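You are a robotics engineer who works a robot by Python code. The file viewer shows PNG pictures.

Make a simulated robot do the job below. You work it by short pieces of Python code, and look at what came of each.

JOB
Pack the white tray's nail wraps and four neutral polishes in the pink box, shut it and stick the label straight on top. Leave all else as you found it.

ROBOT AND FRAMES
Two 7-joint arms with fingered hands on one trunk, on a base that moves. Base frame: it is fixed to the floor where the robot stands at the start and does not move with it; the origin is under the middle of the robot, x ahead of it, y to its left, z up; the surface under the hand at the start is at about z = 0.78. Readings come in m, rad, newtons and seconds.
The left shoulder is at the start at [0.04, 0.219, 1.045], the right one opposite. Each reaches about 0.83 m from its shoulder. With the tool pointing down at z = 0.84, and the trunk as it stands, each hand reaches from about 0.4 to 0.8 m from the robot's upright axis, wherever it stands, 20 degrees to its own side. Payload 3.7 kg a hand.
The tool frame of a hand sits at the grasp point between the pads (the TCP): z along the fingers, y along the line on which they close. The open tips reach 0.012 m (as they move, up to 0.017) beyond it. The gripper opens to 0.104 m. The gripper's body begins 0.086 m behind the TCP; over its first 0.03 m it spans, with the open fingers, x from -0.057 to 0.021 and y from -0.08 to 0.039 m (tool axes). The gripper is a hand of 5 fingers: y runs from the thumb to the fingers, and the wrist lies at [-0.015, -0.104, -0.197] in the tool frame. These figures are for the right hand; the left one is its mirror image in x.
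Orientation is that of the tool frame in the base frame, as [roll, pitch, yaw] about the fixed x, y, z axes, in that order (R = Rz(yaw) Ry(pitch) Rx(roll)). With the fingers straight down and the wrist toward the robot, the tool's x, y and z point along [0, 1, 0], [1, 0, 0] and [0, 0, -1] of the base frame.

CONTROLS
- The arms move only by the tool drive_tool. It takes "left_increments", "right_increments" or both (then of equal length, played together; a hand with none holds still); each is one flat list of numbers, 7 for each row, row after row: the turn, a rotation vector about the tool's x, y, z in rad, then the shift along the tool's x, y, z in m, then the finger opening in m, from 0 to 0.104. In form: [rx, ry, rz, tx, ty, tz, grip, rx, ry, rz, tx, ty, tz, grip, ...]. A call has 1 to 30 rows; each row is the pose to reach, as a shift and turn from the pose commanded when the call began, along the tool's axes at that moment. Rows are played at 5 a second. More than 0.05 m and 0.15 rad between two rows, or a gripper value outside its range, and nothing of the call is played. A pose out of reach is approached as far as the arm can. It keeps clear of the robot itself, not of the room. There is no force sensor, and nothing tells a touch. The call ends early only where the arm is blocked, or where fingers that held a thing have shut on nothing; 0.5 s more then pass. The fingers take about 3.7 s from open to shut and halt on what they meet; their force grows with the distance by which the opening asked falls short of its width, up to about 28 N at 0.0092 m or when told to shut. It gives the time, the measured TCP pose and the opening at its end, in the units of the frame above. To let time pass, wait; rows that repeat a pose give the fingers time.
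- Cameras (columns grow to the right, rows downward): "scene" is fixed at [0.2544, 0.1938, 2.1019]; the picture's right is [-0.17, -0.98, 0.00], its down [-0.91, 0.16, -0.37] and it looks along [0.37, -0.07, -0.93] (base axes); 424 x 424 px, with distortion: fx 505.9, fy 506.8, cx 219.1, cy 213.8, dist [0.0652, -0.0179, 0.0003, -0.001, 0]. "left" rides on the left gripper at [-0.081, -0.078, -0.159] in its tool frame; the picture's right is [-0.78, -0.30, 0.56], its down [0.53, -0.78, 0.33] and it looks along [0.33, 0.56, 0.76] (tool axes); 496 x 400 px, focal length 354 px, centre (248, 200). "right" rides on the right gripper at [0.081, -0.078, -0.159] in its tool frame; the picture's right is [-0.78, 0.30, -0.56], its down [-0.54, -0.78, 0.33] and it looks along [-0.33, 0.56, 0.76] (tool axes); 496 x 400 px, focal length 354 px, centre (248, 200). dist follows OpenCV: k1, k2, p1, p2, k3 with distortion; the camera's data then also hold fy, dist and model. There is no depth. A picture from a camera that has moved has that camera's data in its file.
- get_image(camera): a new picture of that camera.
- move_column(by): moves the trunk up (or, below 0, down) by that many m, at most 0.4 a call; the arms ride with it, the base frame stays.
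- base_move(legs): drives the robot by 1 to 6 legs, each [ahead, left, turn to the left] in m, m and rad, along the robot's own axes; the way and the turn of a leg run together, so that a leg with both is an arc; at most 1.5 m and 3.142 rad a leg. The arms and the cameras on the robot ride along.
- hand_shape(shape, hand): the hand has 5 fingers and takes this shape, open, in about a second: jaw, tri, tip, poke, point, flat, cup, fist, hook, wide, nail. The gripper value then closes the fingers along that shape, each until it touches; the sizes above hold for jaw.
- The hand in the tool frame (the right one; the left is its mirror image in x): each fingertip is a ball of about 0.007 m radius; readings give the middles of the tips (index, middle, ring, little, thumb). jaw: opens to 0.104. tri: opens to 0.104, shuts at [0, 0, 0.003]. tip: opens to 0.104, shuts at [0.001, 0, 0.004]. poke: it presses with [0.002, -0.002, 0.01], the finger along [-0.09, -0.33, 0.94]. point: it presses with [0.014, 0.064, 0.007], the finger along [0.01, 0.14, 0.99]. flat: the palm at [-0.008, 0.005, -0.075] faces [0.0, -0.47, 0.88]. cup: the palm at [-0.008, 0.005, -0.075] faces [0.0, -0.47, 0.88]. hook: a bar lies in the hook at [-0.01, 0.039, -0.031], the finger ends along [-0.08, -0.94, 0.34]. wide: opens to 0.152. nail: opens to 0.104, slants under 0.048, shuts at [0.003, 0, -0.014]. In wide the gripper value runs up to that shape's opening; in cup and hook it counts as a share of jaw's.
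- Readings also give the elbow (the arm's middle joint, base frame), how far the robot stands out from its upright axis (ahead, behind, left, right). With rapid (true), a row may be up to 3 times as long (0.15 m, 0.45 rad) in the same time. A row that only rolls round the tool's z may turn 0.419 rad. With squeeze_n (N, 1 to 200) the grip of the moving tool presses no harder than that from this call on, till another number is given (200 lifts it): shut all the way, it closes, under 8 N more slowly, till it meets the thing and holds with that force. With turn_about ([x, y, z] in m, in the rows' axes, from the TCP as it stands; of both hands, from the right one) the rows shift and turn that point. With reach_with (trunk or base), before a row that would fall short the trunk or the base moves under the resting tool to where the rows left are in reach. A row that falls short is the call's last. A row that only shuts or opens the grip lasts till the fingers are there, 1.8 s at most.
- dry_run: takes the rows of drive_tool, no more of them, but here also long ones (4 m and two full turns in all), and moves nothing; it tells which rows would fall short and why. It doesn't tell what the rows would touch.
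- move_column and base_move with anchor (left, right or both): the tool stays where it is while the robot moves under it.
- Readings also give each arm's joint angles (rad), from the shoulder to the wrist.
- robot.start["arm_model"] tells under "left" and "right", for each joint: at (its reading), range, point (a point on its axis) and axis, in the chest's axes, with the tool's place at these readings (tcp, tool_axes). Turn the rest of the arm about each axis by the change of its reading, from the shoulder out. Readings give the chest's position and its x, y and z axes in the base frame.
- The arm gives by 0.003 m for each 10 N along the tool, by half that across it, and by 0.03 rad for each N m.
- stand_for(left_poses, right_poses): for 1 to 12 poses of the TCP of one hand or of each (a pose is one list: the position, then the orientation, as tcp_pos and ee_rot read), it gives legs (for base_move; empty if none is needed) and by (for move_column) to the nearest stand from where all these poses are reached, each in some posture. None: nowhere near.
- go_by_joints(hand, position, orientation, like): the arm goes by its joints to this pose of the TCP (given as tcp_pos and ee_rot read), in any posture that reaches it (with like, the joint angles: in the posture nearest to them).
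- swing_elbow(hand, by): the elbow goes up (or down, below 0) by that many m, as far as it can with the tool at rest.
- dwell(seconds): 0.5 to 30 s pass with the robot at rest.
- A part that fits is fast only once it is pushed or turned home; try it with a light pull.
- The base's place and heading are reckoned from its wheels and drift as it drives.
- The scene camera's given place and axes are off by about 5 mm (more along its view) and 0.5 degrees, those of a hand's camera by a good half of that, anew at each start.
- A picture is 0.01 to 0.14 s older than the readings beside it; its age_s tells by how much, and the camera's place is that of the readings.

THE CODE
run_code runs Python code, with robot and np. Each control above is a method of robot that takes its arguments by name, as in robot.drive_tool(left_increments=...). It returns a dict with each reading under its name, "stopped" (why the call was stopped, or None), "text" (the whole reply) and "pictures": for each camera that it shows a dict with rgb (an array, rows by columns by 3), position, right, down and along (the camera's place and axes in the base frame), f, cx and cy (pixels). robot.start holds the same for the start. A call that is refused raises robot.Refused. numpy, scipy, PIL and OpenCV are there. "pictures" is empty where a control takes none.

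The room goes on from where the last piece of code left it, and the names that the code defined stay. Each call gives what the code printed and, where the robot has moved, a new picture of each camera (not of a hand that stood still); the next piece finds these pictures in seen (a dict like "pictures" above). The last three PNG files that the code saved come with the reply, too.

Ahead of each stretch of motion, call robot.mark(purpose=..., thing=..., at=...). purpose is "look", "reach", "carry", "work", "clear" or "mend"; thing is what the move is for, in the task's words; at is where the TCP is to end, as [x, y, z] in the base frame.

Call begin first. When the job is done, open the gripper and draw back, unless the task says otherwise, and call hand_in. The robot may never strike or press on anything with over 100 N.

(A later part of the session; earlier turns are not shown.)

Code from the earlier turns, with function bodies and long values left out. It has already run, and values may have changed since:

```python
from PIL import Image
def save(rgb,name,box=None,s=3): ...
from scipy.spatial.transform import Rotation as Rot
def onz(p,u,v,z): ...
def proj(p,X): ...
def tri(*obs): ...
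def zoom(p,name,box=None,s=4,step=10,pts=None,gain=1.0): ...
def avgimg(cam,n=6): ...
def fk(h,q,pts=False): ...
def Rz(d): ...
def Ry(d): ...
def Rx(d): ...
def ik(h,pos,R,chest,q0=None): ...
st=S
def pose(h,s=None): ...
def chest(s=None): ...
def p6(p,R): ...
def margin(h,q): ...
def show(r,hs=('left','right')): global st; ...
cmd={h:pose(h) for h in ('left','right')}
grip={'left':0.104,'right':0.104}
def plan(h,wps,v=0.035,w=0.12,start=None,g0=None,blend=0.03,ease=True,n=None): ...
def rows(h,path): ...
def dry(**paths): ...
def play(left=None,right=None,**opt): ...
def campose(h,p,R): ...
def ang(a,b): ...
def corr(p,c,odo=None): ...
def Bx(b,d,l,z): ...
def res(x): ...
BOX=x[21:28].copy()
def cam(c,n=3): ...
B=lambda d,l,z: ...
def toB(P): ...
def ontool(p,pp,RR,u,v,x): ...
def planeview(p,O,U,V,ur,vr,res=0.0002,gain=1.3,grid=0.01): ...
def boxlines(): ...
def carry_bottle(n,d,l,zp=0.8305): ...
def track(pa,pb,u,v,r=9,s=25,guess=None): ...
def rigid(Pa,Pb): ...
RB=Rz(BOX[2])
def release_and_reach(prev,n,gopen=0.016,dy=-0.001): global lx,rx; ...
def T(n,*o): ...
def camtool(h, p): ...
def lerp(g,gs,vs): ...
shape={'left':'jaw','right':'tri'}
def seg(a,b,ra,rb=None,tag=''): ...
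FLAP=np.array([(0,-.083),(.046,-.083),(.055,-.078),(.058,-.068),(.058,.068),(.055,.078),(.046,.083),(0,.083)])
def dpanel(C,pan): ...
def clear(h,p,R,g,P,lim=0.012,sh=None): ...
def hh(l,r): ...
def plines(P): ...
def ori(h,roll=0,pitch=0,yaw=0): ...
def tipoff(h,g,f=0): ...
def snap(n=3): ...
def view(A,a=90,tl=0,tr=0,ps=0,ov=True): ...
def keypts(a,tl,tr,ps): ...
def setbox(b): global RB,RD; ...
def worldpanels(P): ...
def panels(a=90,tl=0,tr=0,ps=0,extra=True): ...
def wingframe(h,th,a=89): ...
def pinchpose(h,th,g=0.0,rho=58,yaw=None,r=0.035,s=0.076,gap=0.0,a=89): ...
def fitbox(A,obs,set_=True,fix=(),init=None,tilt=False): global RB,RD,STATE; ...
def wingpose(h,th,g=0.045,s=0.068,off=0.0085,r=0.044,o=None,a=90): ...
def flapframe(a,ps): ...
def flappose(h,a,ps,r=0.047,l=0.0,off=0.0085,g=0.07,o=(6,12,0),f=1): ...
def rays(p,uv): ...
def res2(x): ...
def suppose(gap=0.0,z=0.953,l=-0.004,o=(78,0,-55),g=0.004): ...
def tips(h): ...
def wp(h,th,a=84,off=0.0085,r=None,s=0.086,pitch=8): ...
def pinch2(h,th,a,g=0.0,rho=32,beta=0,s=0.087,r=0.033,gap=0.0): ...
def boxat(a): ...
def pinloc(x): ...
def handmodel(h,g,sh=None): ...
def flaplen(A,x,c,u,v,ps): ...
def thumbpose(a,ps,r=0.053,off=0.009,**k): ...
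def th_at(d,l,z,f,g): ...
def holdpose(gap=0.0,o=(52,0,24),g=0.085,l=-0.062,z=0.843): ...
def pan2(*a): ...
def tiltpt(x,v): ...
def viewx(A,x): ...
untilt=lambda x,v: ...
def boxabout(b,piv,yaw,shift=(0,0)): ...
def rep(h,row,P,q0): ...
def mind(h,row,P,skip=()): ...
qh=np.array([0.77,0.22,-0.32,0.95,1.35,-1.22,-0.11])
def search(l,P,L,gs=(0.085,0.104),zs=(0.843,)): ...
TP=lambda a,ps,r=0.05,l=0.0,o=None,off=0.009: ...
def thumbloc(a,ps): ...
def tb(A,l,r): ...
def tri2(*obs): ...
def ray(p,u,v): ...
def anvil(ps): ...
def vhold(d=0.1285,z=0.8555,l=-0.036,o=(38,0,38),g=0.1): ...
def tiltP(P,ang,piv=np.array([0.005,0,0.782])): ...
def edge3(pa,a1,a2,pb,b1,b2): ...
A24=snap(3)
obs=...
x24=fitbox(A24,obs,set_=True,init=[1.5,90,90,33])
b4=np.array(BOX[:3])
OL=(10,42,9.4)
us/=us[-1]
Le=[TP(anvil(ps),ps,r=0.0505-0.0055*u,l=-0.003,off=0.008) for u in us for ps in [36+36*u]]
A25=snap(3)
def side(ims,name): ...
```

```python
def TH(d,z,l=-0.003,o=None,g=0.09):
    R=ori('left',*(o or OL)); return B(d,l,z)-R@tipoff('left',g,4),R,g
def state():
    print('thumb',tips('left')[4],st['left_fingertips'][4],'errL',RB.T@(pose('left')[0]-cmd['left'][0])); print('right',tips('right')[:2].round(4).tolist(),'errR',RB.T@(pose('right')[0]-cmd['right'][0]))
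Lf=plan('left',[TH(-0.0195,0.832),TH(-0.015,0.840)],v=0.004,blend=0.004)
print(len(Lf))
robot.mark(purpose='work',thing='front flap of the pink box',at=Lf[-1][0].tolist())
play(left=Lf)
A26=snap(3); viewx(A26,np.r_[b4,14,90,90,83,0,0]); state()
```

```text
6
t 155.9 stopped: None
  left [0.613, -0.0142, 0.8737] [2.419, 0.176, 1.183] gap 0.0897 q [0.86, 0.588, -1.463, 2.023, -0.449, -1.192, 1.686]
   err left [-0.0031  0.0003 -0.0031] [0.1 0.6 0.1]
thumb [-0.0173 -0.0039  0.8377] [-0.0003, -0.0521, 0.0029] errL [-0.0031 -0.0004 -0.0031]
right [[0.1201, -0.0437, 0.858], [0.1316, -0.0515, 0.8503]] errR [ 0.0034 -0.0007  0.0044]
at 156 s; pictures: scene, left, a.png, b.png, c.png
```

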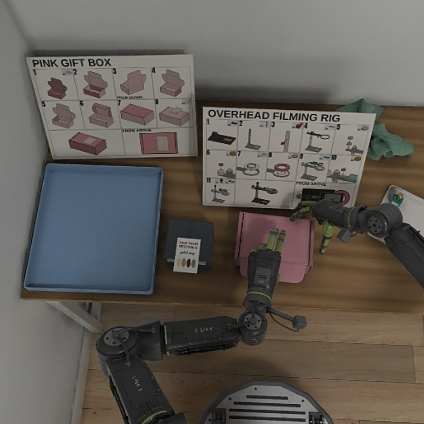

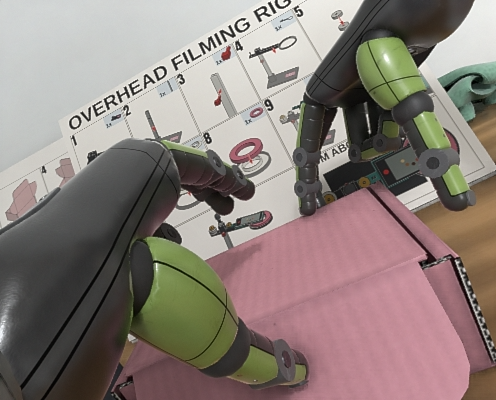

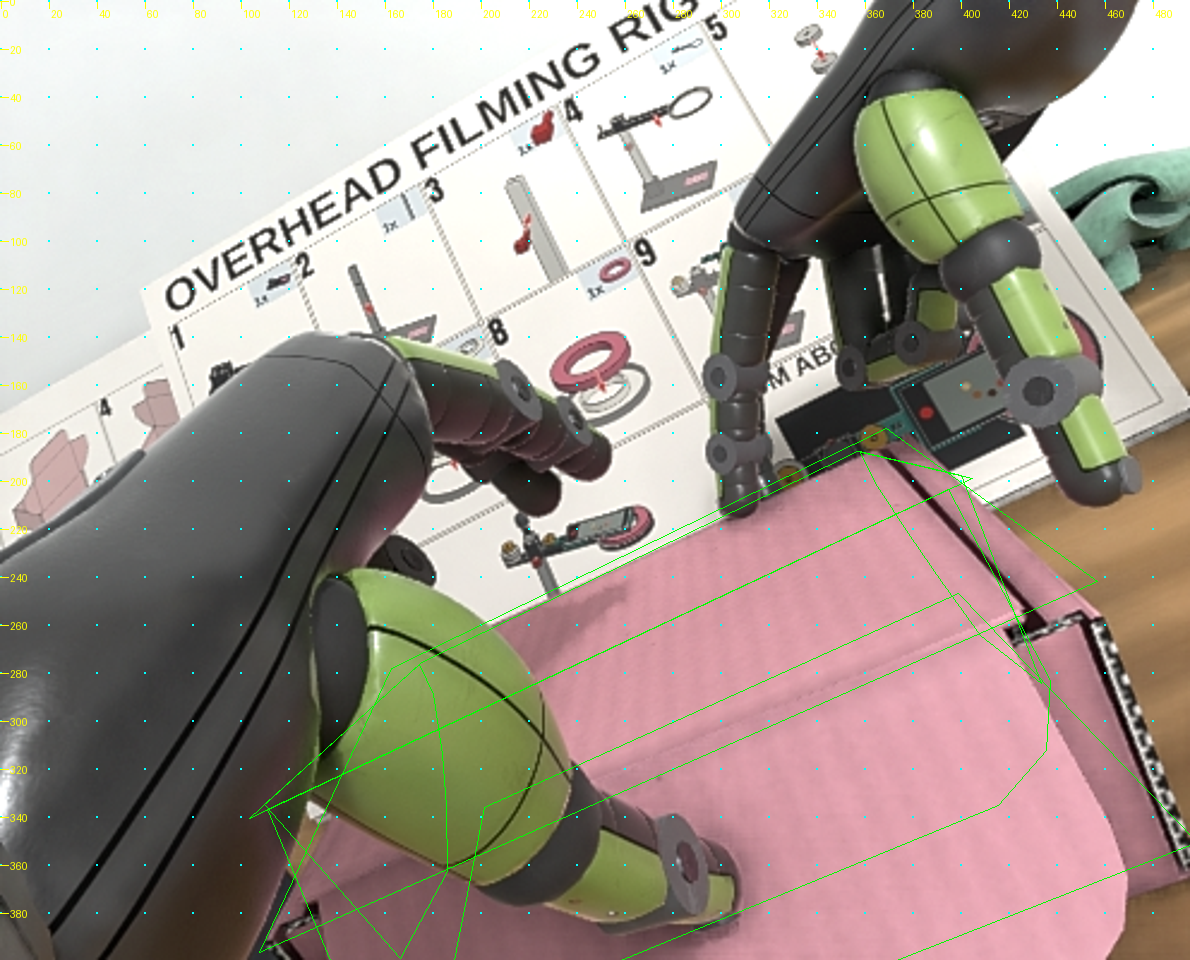

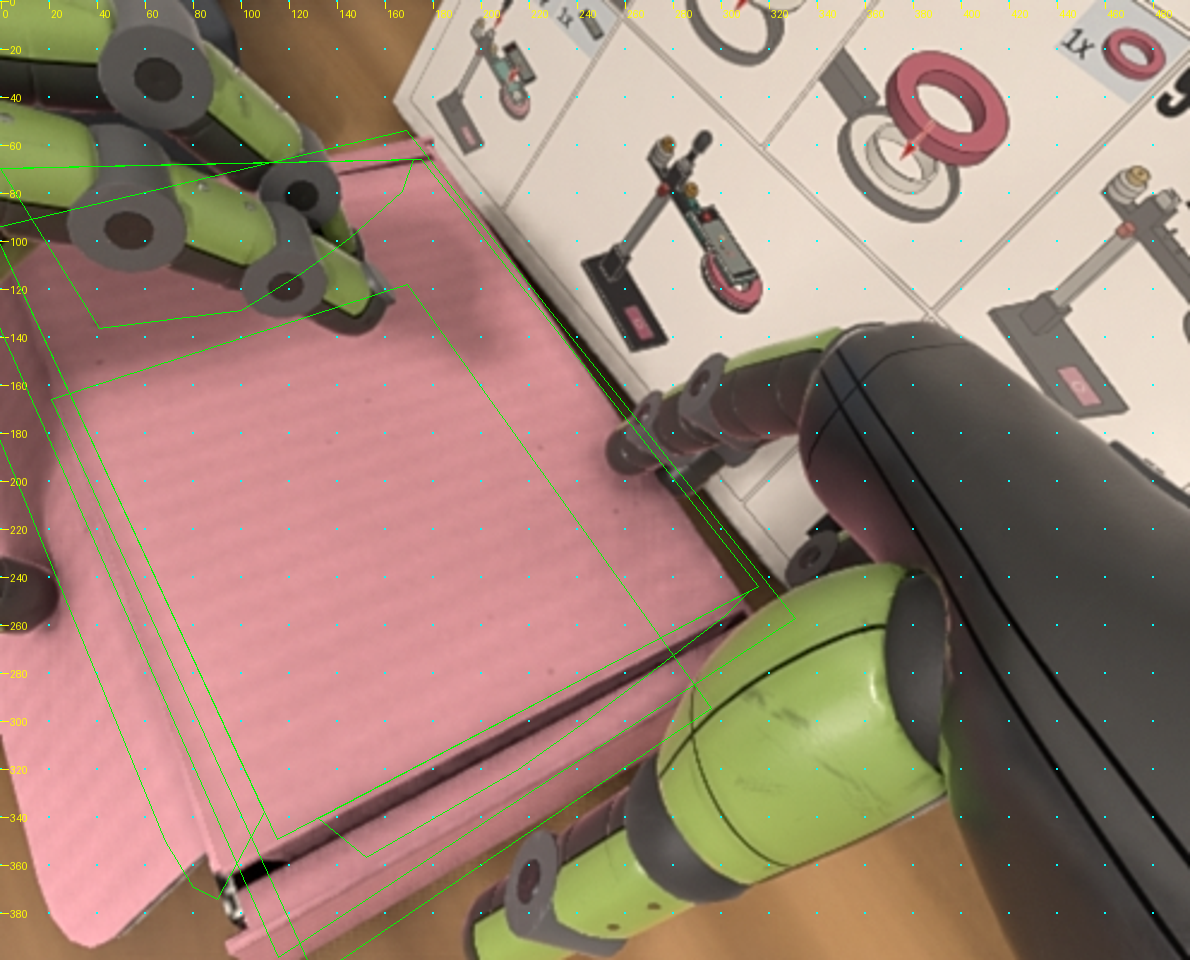

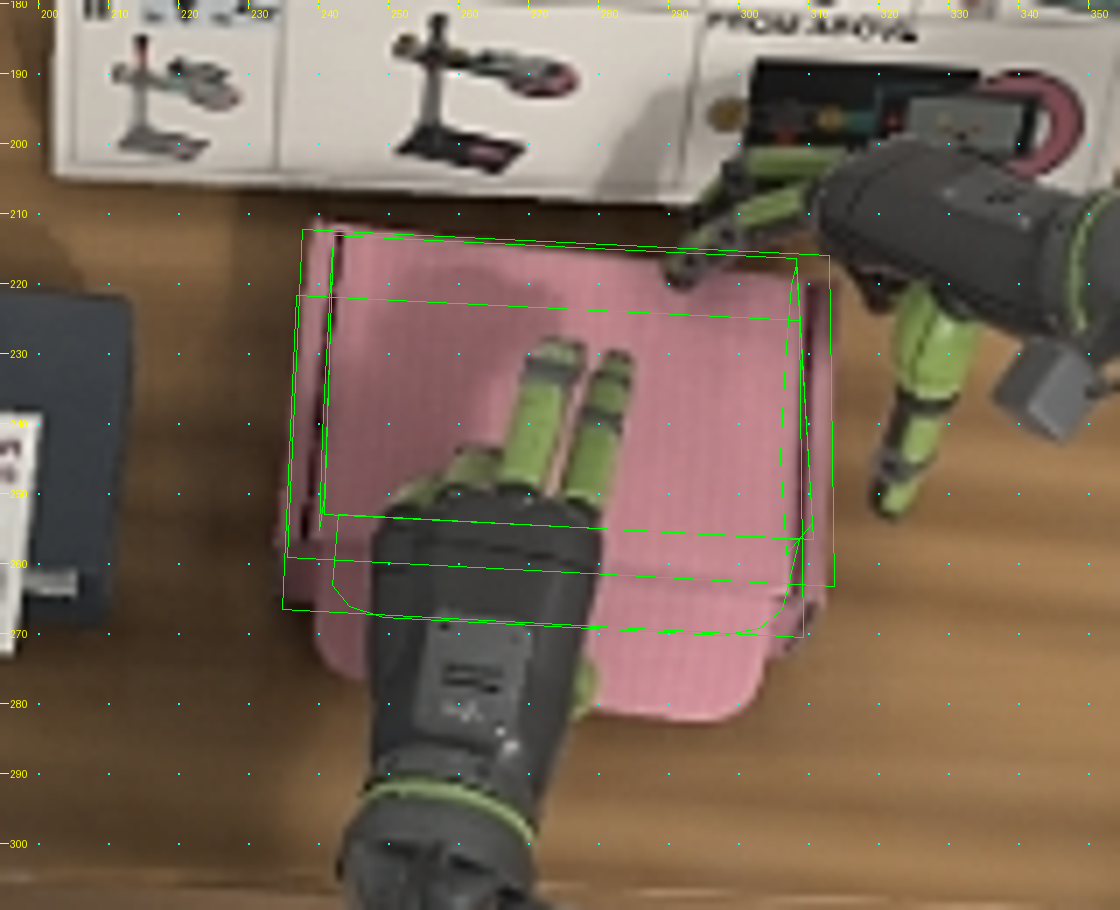

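```python
print(st['right_fingertips'],st['right_finger_gap'])
for n,l,r in [('FtR',(460,257),(95,394)),('froot',(418.5,261),(86,354.5)),('slot back',(367,188),(310,256))]:
    X,e=tri((A26['left'],*l),(A26['right'],*r)); print(n,toB(X),e)
obs=[('l','BtR',378,183),('l','FtR',460,257),('l','FtL',109,392),('l','lidR',426,256),
('r','FtR',95,394),('r','BtL',180,57),('r','lidR',93,363),('r','BtL-BtR',300,238)]
x26=fitbox(A26,obs,set_=True,init=[2,90,90,54]); b5=np.array(BOX[:3]); print(thumbloc(2,54),tips('right')[:2])
print(keypts(0,90,90,0).get('notchL'),FLAP)
zoom(A26['right'],'a.png',(0,200,200,400),5,10,gain=1.3); zoom(A26['left'],'b.png',(270,170,496,400),4.4,10)
```

```text
[[0.0082, 0.0528, 0.0032], [-0.0071, 0.057, 0.0047], [-0.0246, -0.0067, -0.0546], [-0.0364, -0.0081, -0.0625], [0.0001, -0.0596, 0.0013]] 0.1002
FtR [-0.0072 -0.0948  0.8495] [0.0015, 0.0015]
froot [-0.0038 -0.0786  0.8539] [0.0011, 0.0011]
slot back [ 0.1207 -0.0931  0.8488] [0.0008, 0.0008]
fit [  0.5944  -0.0019 -17.2636   1.9688  90.      90.      54.      -0.0004
  -0.    ] res [-0.3 -2.6 -1.8 -1.  -1.1 -0.8 -0.6  0.  -0.8  2.6 -0.3 -0.6 -0.   1.5
  1.7]
[ 0.0258 -0.0098  0.0068] [[ 0.1237 -0.0394  0.858 ]
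 [ 0.1358 -0.0463  0.8503]]
[0.003  0.0125 0.853 ] [[ 0.    -0.083]
 [ 0.042 -0.083]
 [ 0.054 -0.076]
 [ 0.06  -0.063]
 [ 0.06   0.063]
 [ 0.054  0.076]
 [ 0.042  0.083]
 [ 0.     0.083]]
at 156 s; pictures: a.png, b.png
```

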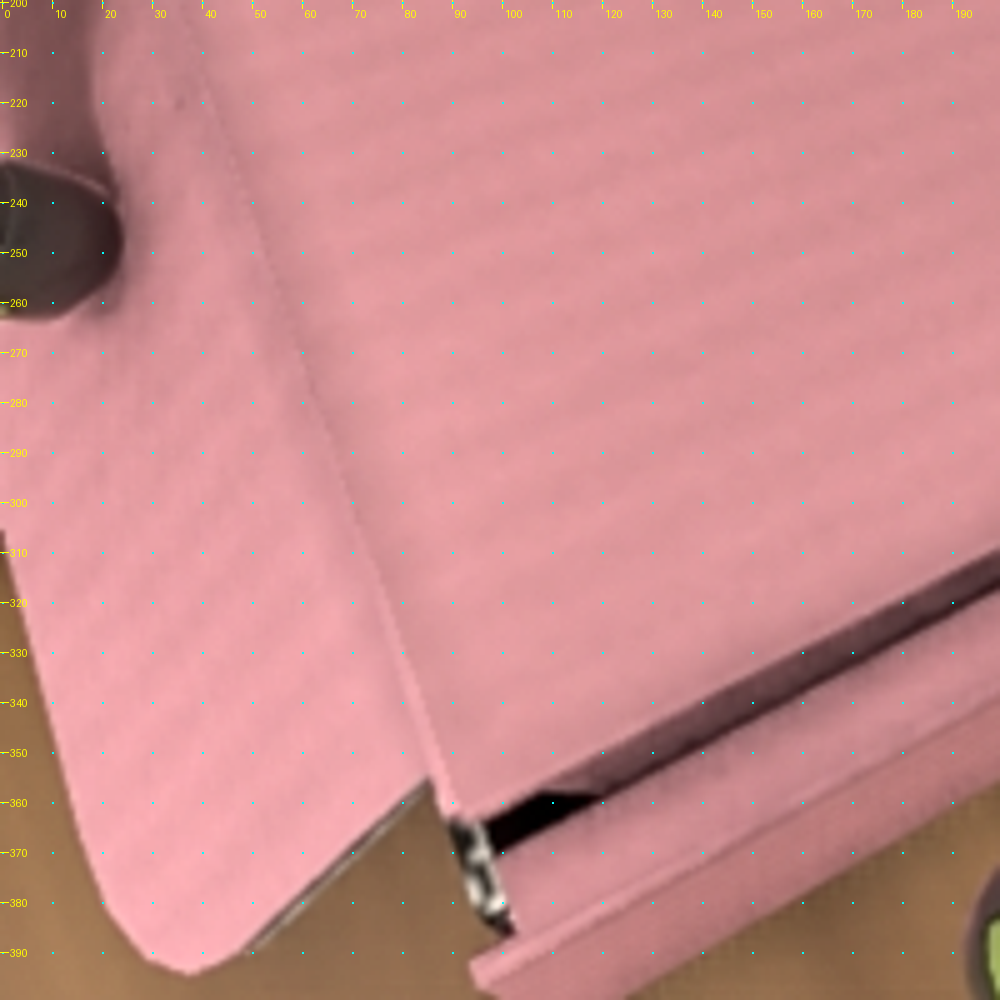

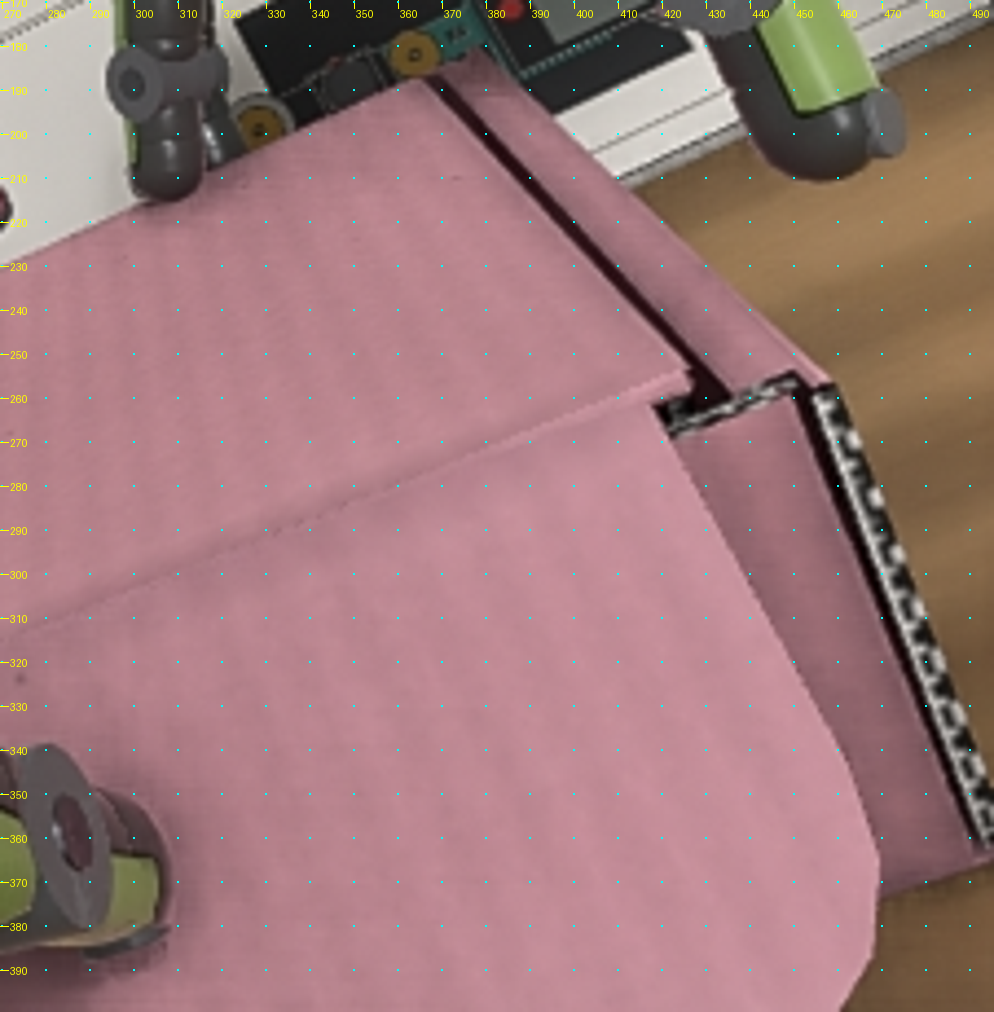

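```python
setbox(b4)
E=toB(edge3(A25['left'],(338,398),(425,366),A25['right'],(0,286),(29,364))); print(E, np.hypot(E[:,0]-0.005,E[:,2]-0.8535), np.degrees(np.arctan2(0.8535-E[:,2],0.005-E[:,0])))
setbox(b5)
FL_=0.0635
FLAP=np.array([(0,-.083),(.044,-.083),(.057,-.076),(FL_,-.063),(FL_,.063),(.057,.076),(.044,.083),(0,.083)])
def tipc(a,ps):
    O,U,N=flapframe(a,ps); return O+FL_*U+0.0015*N
def EP(a,ps,pitch,n=15,l=-0.012,yaw=4,roll=4,g=0.104):
    c=tipc(a,ps); return TH(c[0]-0.007*np.cos(np.radians(n)),c[2]-0.007*np.sin(np.radians(n)),l=l,o=(roll,pitch,yaw),g=g)
shape['left']='jaw'
ql=np.array(st['left_joint angles']); RH=(*pose('right'),0.104)
for a,ps,pt in [(2,46,42),(8,60,40),(16,78,36),(26,95,30),(35,104,26),(35,112,24),(35,112,18)]:
    row=EP(a,ps,pt); print(a,ps,pt,tipc(a,ps).round(4),rep('left',row,pan2(a,90,90,ps),ql),hh(row,RH))
shape['left']='tri'
```

```text
[[-0.0341 -0.0038  0.8058]
 [-0.0341 -0.0539  0.8041]] [0.0617 0.063 ] [50.6765 51.6056]
2 46 42 [-0.0416  0.      0.8108] l e0.0000 m(0.49, 3) q[ 0.81  0.55 -1.53  2.03 -0.55 -1.3   1.63] | flap/tht:-1.2 (80, 'f0t', 'f0t')
8 60 40 [-0.0341  0.      0.8176] l e0.0000 m(0.49, 3) q[ 0.84  0.54 -1.51  2.02 -0.47 -1.29  1.6 ] | flap/tht:-1 (71, 'f0t', 'f0m')
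16 78 36 [-0.0213  0.      0.8283] l e0.0000 m(0.51, 3) q[ 0.91  0.53 -1.48  2.   -0.31 -1.27  1.55] | flap/tht:-0.8 (55, 'f0t', 'f0m')
26 95 30 [-0.0066  0.      0.8451] l e0.0000 m(0.56, 3) q[ 1.    0.51 -1.44  1.96 -0.08 -1.26  1.47] | flap/tht:-0.7 front/tht:7.4 flap/thm:9.7 (37, 'f0t', 'f0m')
35 104 26 [0.0033 0.     0.8619] l e0.0000 m(0.59, 3) q[ 1.07  0.5  -1.41  1.92  0.08 -1.25  1.41] | flap/tht:-0.7 front/tht:0.6 flap/thm:8.5 (29, 'f0t', 'f0p')
35 112 24 [0.0117 0.     0.8591] l e0.0000 m(0.64, 3) q[ 1.09  0.48 -1.41  1.87  0.14 -1.23  1.38] | front/tht:-4.3 flap/tht:-0.6 flap/thenar:4.6 lid/thenar:5.5 flap/thm:5.7 (21, 'f0t', 'f0p')
35 112 18 [0.0117 0.     0.8591] l e0.0000 m(0.7, 3) q[ 1.11  0.46 -1.38  1.82  0.29 -1.23  1.3 ] | front/tht:-4.3 flap/thenar:-1.8 lid/thenar:-1 flap/tht:-0.6 flap/thm:3.6 (13, 'f0t', 'f0m')
at 156 s; pictures: none, as the robot has not moved
```

```python
FL_=0.063
E0=EP(anvil(46),46,42,n=18)
robot.mark(purpose='reach',thing='free edge of the front flap',at=E0[0].tolist())
r=robot.hand_shape(shape='jaw',hand='left'); show(r,['left']); shape['left']='jaw'; grip['left']=0.104
state()
O,U,N=flapframe(anvil(42),42); c=O+0.060*U+0.0085*N; c1=O+0.04*U+0.0085*N
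Lg=plan('left',[TH(c1[0],c1[2],l=-0.011,o=(8,42,5),g=0.104),TH(c[0],c[2],l=-0.012,o=(4,42,4),g=0.104),TH(-0.0492,0.8135,l=-0.012,o=(4,42,4),g=0.104),E0],v=0.007,blend=0.003)
for row in Lg: print(toB(row[0]+row[1]@tipoff('left',row[2],4)))
Rg=plan('right',[(cmd['right'][0]+[0,0,0.0015],None,None)],n=3,ease=False)
play(left=Lg,right=Rg)
A27=snap(3); viewx(A27,np.r_[b5,2.3,90,90,46,0,0]); state()
```

```text
t 156.8 stopped: None
  left [0.6138, -0.0144, 0.8785] [2.414, 0.177, 1.181] gap 0.0972 q [0.864, 0.588, -1.459, 2.019, -0.45, -1.19, 1.686]
thumb [-0.0206 -0.0112  0.8399] [-0.0018, -0.0578, 0.0015] errL [-0.0023 -0.0006  0.0017]
right [[0.1192, -0.0403, 0.8559], [0.1366, -0.0457, 0.8509]] errR [ 0.0017 -0.0004  0.0042]
[-0.0227 -0.0096  0.8354]
[-0.029  -0.0106  0.8348]
[-0.0345 -0.0112  0.8317]
[-0.0395 -0.0116  0.8275]
[-0.0445 -0.0119  0.8232]
[-0.0477 -0.012   0.8177]
[-0.0488 -0.012   0.8122]
[-0.0481 -0.012   0.8098]
t 159.8 stopped: None
  left [0.5854, -0.0111, 0.8509] [2.409, 0.073, 1.203] gap 0.0997 q [0.81, 0.546, -1.538, 2.03, -0.559, -1.311, 1.635]
  right [0.6541, -0.1047, 0.8583] [3.129, -0.434, 2.026] gap 0.1011 q [1.178, 0.515, -1.257, 1.223, 1.656, -0.902, -0.016]
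   err left [-0.0009  0.0009 -0.0004] [-0.2  0.1  0.2]
   err right [0.0004 0.0005 0.0042] [ 0.2 -0.6 -0.1]
thumb [-0.0484 -0.0121  0.8105] [-0.0005, -0.0586, 0.0018] errL [-0.0011  0.0006 -0.0004]
right [[0.118, -0.0382, 0.8578], [0.1339, -0.0444, 0.8524]] errR [0.0003 0.0006 0.0042]
at 160 s; pictures: scene, left, a.png, b.png, c.png
```

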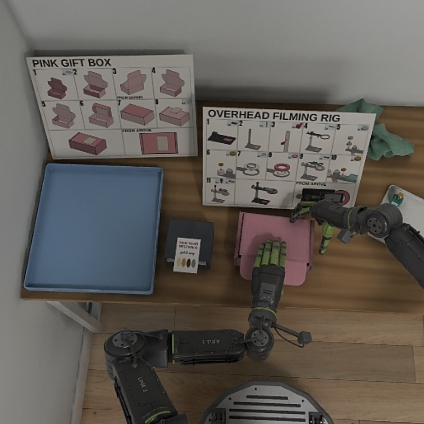

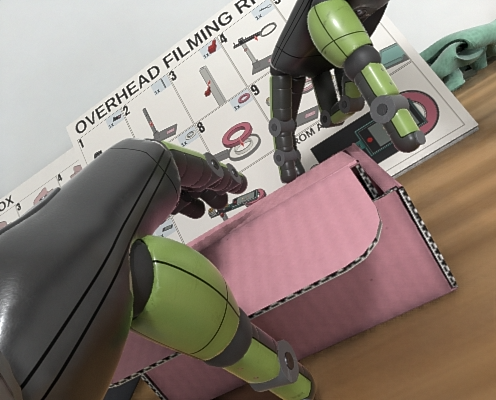

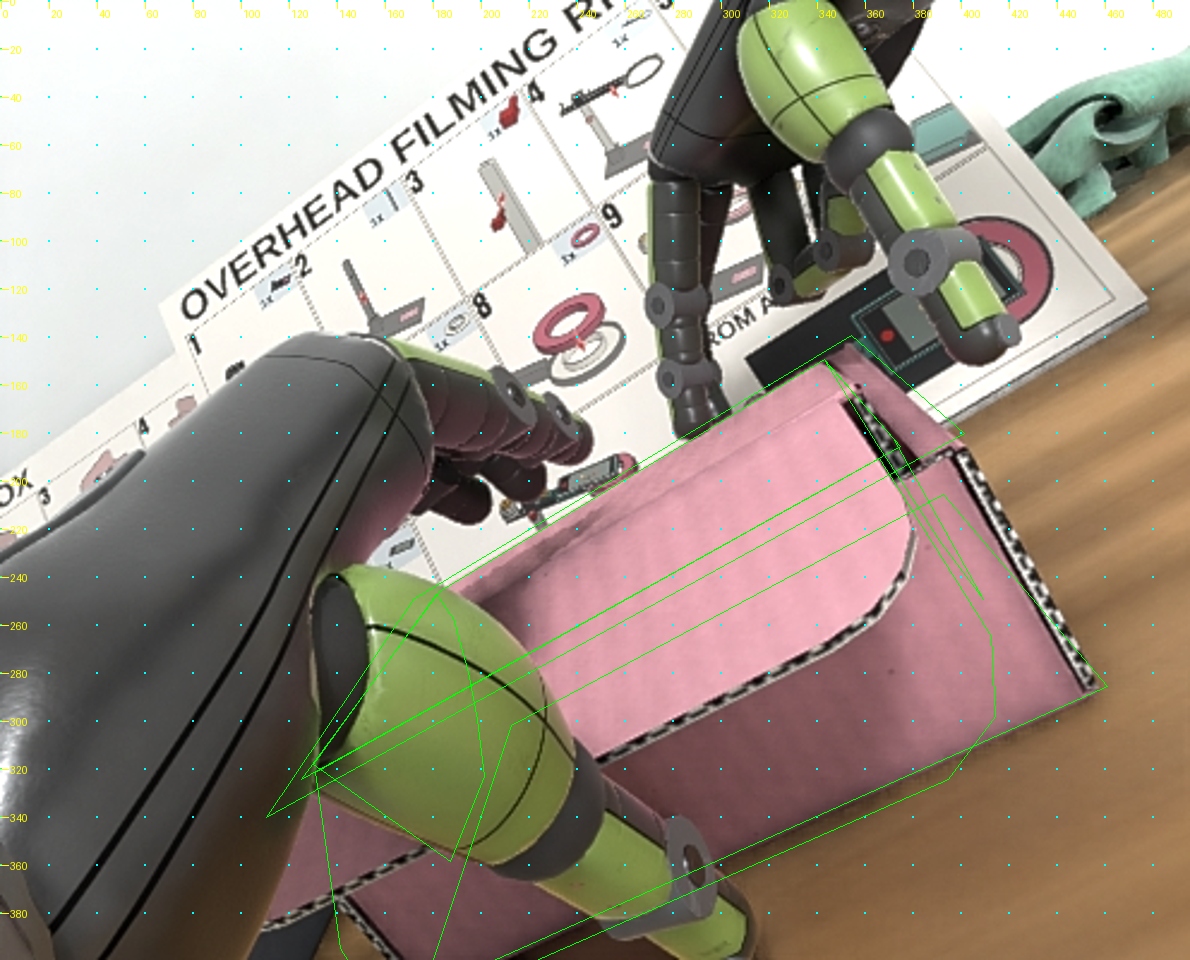

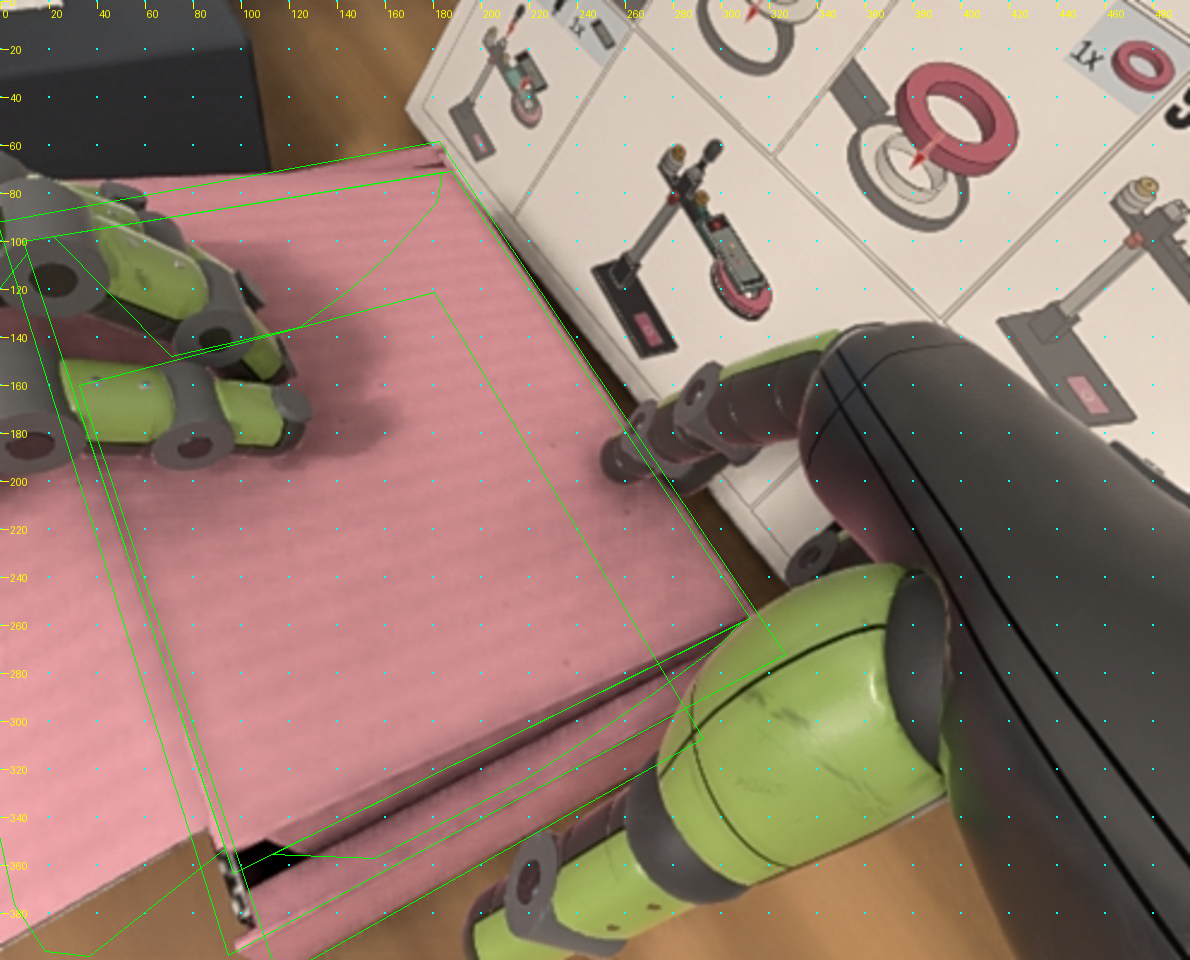

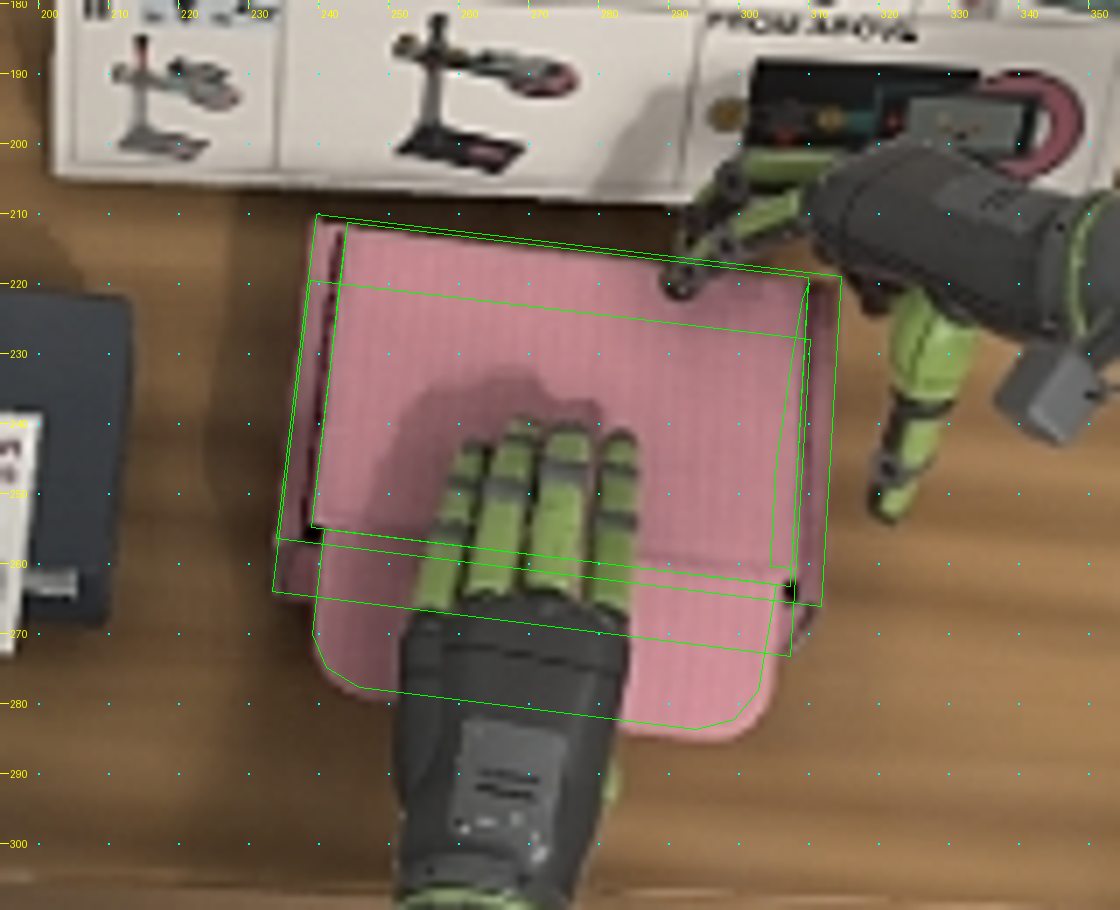

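```python
obs=[('l','BtR',354,142),('l','FtR',402,186),('l','FbR',458,287),('l','lidR',354,161),('l','ftopL-ftopR',250,315),('l','ftopL-ftopR',345,265),('l','ftopL-ftopR',112,383),('l','FbL-FbR',300,357),
('r','FtR',98,394),('r','BtL',185,59),('r','lidR',93,353),('r','BtL-BtR',300,238),('s','ftopL-ftopR',295,285.3),('s','ftopL-ftopR',250,279.3)]
x27=fitbox(A27,obs,set_=True,init=[9,90,90,22]); b6=np.array(BOX[:3])
print(clear('left',*pose('left'),0.104,pan2(x27[3],90,90,x27[6]),0.02),tipc(x27[3],x27[6]),tips('left'),tips('right'))
for o in [(25,0,43),(25,-4,43),(22,-3,42),(28,-5,45)]:
    H=holdpose(0.0,o=o,g=0.104,l=-0.04,z=0.843); print(o,rep('right',H,pan2(35,90,90,110),qh))
```

```text
fit [  0.5955  -0.0008 -17.4529   9.6146  90.      90.      29.2363  -0.0003
  -0.    ] res [-0.4 -1.2 -1.2 -1.5  0.2 -0.3  1.5  0.1  0.6 -0.4  0.   0.1 -1.5  0.1
 -1.  -0.7 -0.6  0.   1.9  3.7  3.4]
flap/thm:2.1 flap/thenar:5.8 flap/tht:11.3 lid/f1t:13.9 lid/f0t:14.9 lid/f2t:15.3 table/tht:19.4 [-0.0531  0.      0.8505] [[ 0.0388 -0.0185  0.888 ]
 [ 0.0406 -0.0025  0.8863]
 [ 0.0392  0.015   0.8889]
 [ 0.0254  0.0319  0.9003]
 [-0.049  -0.0136  0.8105]] [[ 0.1175 -0.0391  0.8578]
 [ 0.1334 -0.0453  0.8524]
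 [ 0.1129 -0.1194  0.8974]
 [ 0.1215 -0.1306  0.8996]
 [ 0.0432 -0.1219  0.8565]]
(25, 0, 43) r e0.0000 m(0.65, 1) q[ 0.88  0.25 -0.52  1.1   1.12 -1.29 -0.18] | back/f0t:0 lid/f0t:1.3 back/f2c:2 sr/f2c:2.6 back/f0m:4.2 lid/f0m:5.7 lid/f2c:8.2 wr/f2c:9.5
(25, -4, 43) r e0.0000 m(0.62, 1) q[ 0.94  0.22 -0.55  1.02  1.13 -1.35 -0.19] | back/f0t:0 lid/f0t:1.5 back/f0m:5 back/f2c:5.3 sr/f2c:5.4 lid/f0m:6.5
(22, -3, 42) r e0.0000 m(0.64, 1) q[ 0.91  0.24 -0.56  1.11  1.07 -1.32 -0.14] | back/f0t:0 lid/f0t:1.3 back/f0m:4.3 sr/f2c:4.3 back/f2c:4.8 lid/f0m:6 lid/f2c:9.7
(28, -5, 45) r e0.0000 m(0.6, 1) q[ 0.99  0.19 -0.53  0.89  1.18 -1.38 -0.28] | back/f0t:0 lid/f0t:1.8 back/f0m:5.7 lid/f0m:7 back/f2c:7.2 sr/f2c:7.9
at 160 s; pictures: none, as the robot has not moved
```

```python
OH=(25,-4,44)
p,R=cmd['right']
HP=lambda gap,z=0.843:holdpose(gap,o=OH,g=0.104,l=-0.04,z=z)
Rh=plan('right',[(p+[0,0,0.011],R,None),HP(0.008,0.864),HP(0.008)],v=0.009,blend=0.005)
Lh=plan('left',[TH(-0.062,0.835,l=-0.014,o=(4,36,4),g=0.104),TH(-0.066,0.872,l=-0.014,o=(4,26,4),g=0.104)],v=0.012,w=0.06,blend=0.01)
print(len(Rh),len(Lh))
for row in Lh: print(clear('left',*row,pan2(12,90,90,27),0.012))
robot.mark(purpose='reach',thing='free edge of the front flap',at=Lh[-1][0].tolist())
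play(left=Lh,right=Rh)
A28=snap(3); viewx(A28,np.r_[b6,20,90,90,25,0,0]); state(); print(st['right_fingertips'])
```

```text
8 6
flap/thm:3.7 flap/thenar:5.2
flap/thm:5.1 flap/tht:6.2
flap/tht:4.3 flap/thm:6.7
flap/tht:2.2
flap/tht:5.4
flap/tht:9.1
t 161.9 stopped: None
  left [0.5781, -0.0102, 0.9002] [2.688, 0.07, 1.2] gap 0.0997 q [0.991, 0.539, -1.388, 2.166, 0.017, -1.445, 1.401]
  right [0.6755, -0.1183, 0.8474] [-3.077, -0.435, 2.035] gap 0.1034 q [1.21, 0.396, -1.23, 0.958, 1.721, -1.031, -0.19]
   err left [-0.0003  0.0017  0.0002] [-0.   0.   0.2]
   err right [0.0007 0.0005 0.0018] [ 0.1 -0.3 -0.1]
thumb [-0.0657 -0.0132  0.873 ] [-0.0005, -0.0586, 0.0018] errL [-0.0008  0.0015  0.0002]
right [[0.1449, -0.0404, 0.8451], [0.156, -0.0504, 0.8374]] errR [0.0005 0.0007 0.0018]
[[0.0091, 0.0574, 0.0031], [-0.0076, 0.0585, 0.0037], [-0.0246, -0.0067, -0.0546], [-0.0364, -0.0081, -0.0625], [0.0001, -0.0596, 0.0013]]
at 162 s; pictures: scene, right, left, a.png, b.png, c.png
```

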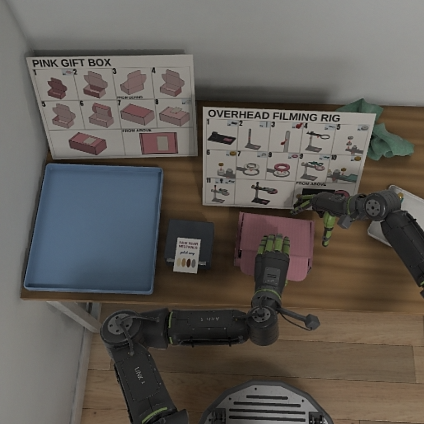

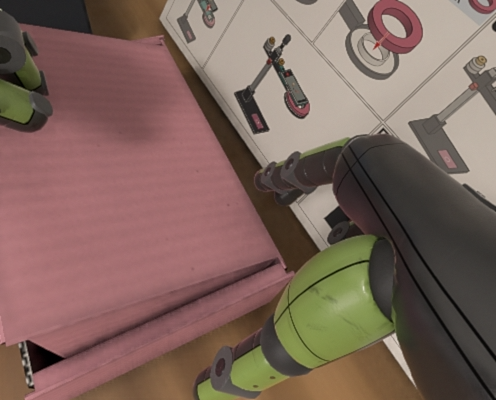

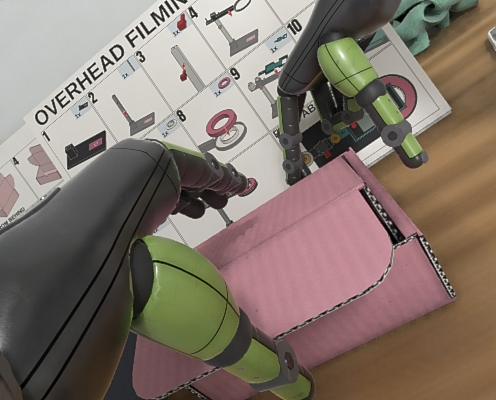

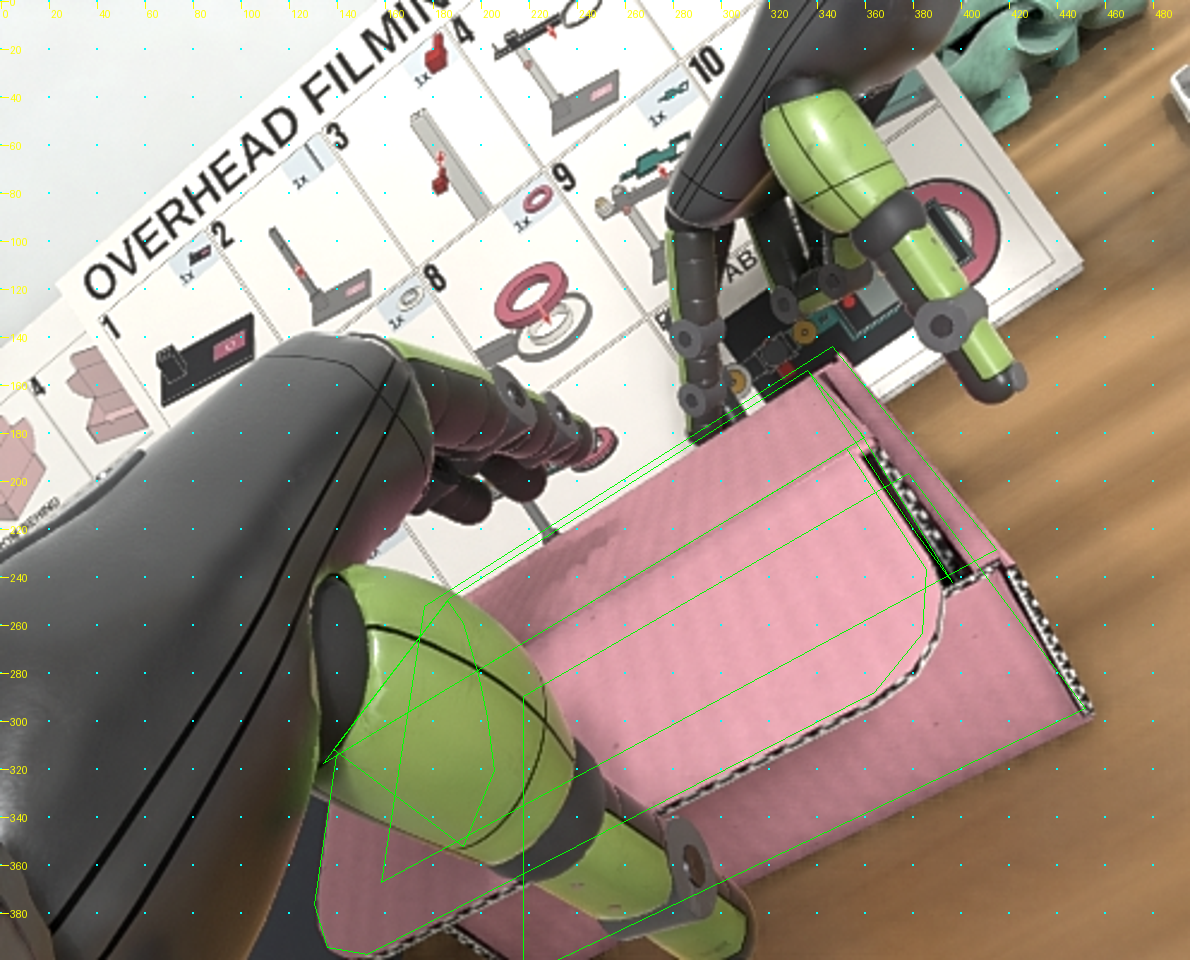

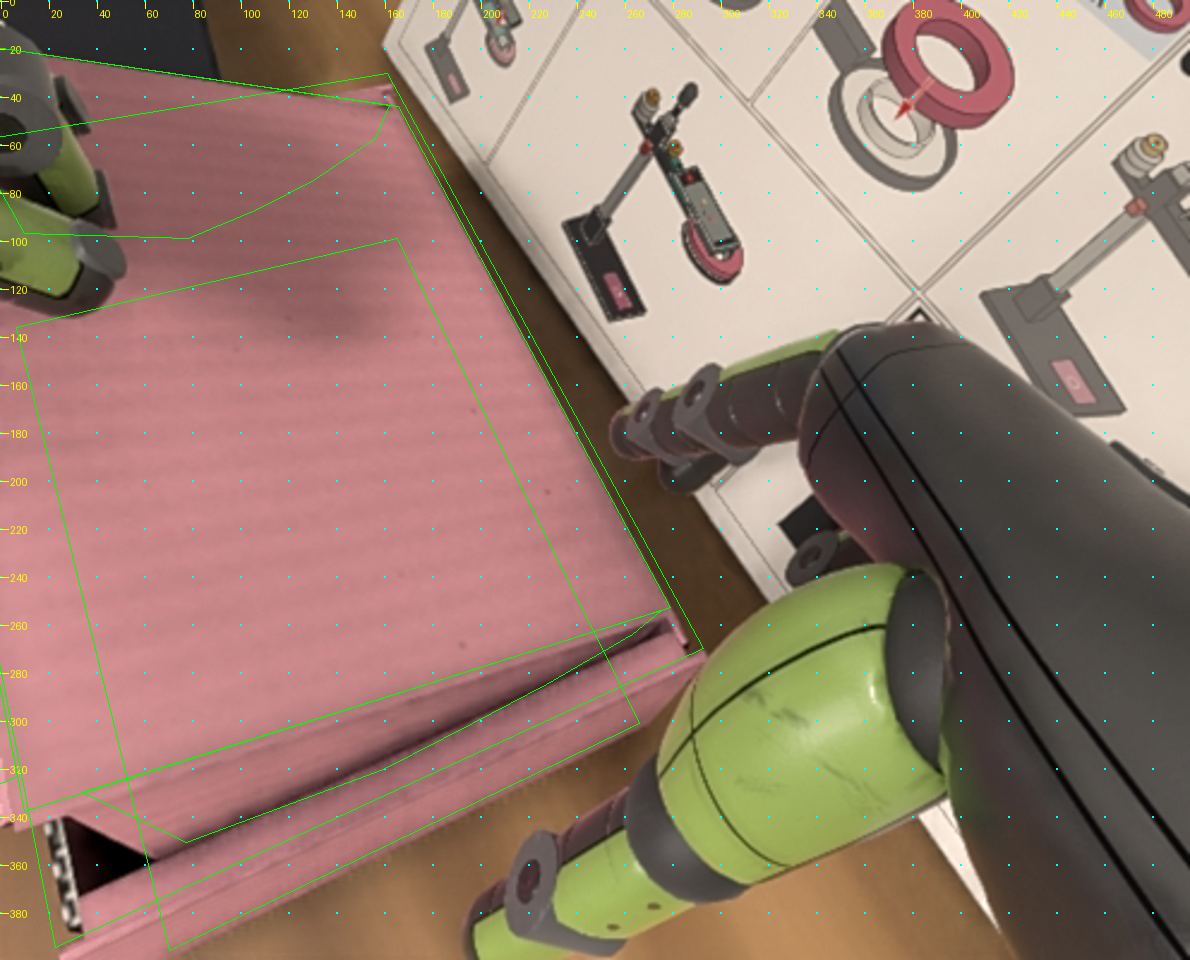

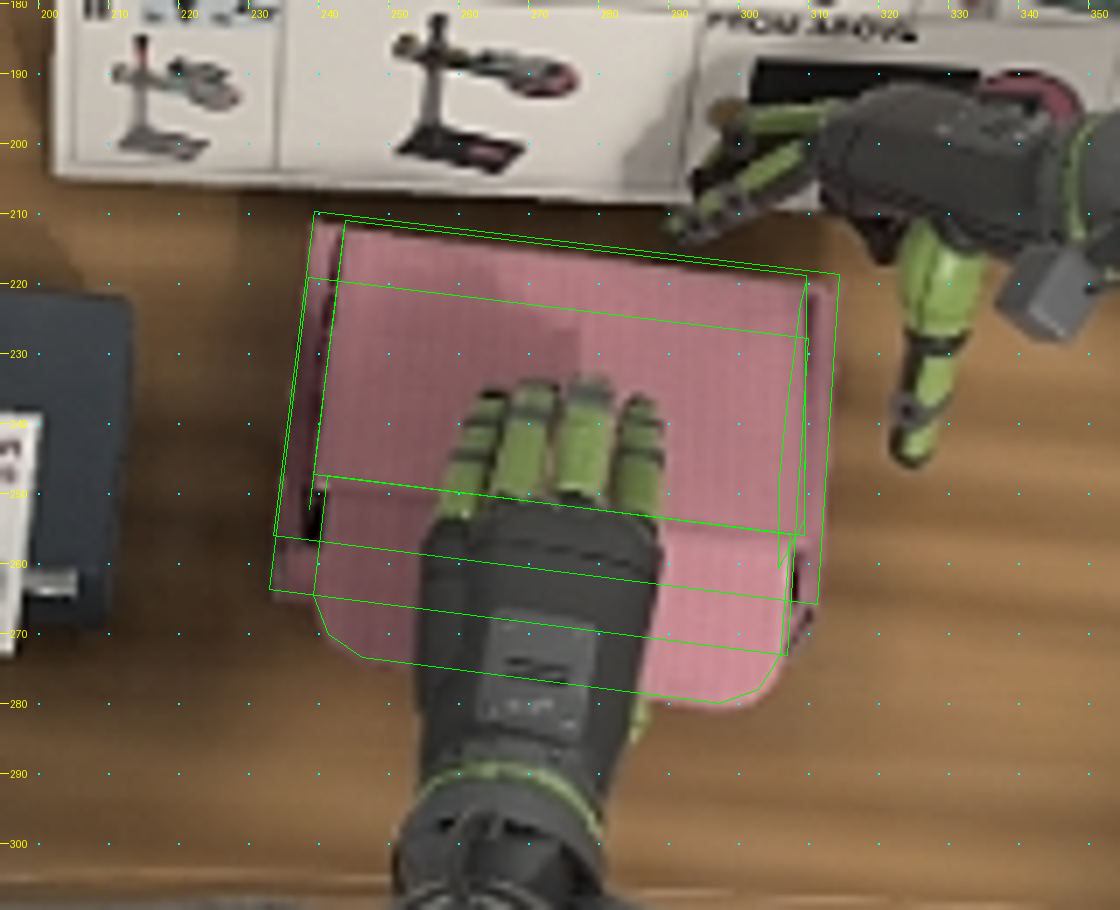

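```python
obs=[('l','BtR',351,149.5),('l','FtR',423,235),('l','FbR',456,297),('l','lidR',364,184),('l','ftopL-ftopR',275,338.5),('l','ftopL-ftopR',365,292),('l','ftopL-ftopR',165,396),('l','FbL-FbR',310,368),
('r','FtR',26,398),('r','BtL',163,35),('r','lidR',8,344),('r','BtL-BtR',280,257),('s','ftopL-ftopR',295,280.8),('s','ftopL-ftopR',250,275)]
x28=fitbox(A28,obs,set_=True,init=[20,90,90,25]); b7=np.array(BOX[:3])
O,U,N=flapframe(x28[3],x28[6]); tp=O+FL_*U; print(tp,tips('right')[:2],tips('left')[4])
o,d=ray(A28['left'],275,338.5); ob=toB(o); db=RB.T@d; print('edge by ray',ob+db*(tp[0]-ob[0])/db[0])
print(toB(onz(A28['right'],280,257,0.850)),toB(onz(A28['right'],238,178,0.850)))
```

```text
fit [  0.5942  -0.0019 -17.4338  19.1194  90.      90.      32.1182  -0.0003
  -0.    ] res [-1.6 -3.1 -2.3 -2.8 -0.7 -1.2  0.3  0.2 -0.1 -0.3  0.4  2.  -2.   0.5
 -1.2 -1.7 -1.9  0.7  1.7  2.7  2.7]
[-0.0495  0.      0.8759] [[ 0.1457 -0.0391  0.8451]
 [ 0.1568 -0.049   0.8374]] [-0.0648 -0.0117  0.873 ]
edge by ray [-0.0495 -0.012   0.883 ]
[ 0.1288 -0.0892  0.85  ] [ 0.1293 -0.0352  0.85  ]
at 162 s; pictures: none, as the robot has not moved
```

```python
OE=(4,26,4)
TE=lambda d,z,g=0.104,o=None,l=-0.014:TH(d,z,l=l,o=o or OE,g=g)
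Li=plan('left',[TE(-0.062,0.881),TE(-0.050,0.875),TE(-0.038,0.868),TE(-0.022,0.862),TE(-0.013,0.860)],v=0.007,blend=0.003)
Ri=plan('right',[HP(-0.001)],n=2,ease=False)
print(len(Li))
robot.mark(purpose='work',thing='front flap of the pink box',at=Li[-1][0].tolist())
play(left=Li,right=Ri)
A29=snap(3); viewx(A29,np.r_[b7,33,90,90,95,0,0]); state()
```

```text
11
t 164.5 stopped: None
  left [0.6253, -0.0262, 0.8882] [2.689, 0.069, 1.2] gap 0.1 q [1.005, 0.497, -1.356, 1.97, 0.049, -1.295, 1.361]
  right [0.6663, -0.1194, 0.8479] [-3.077, -0.433, 2.027] gap 0.1026 q [1.199, 0.431, -1.236, 1.031, 1.702, -1.016, -0.141]
   err left [-0.0024  0.0027  0.0002] [0.1 0.  0.2]
   err right [ 0.0013 -0.0023  0.0023] [-0.1 -0.3 -0.6]
thumb [-0.0233 -0.0107  0.8606] [0.0011, -0.0663, -0.0016] errL [-0.0031  0.0018  0.0002]
right [[0.1347, -0.0443, 0.845], [0.1487, -0.0532, 0.8379]] errR [ 0.0019 -0.0018  0.0023]
at 164 s; pictures: scene, right, left, a.png, b.png, c.png
```

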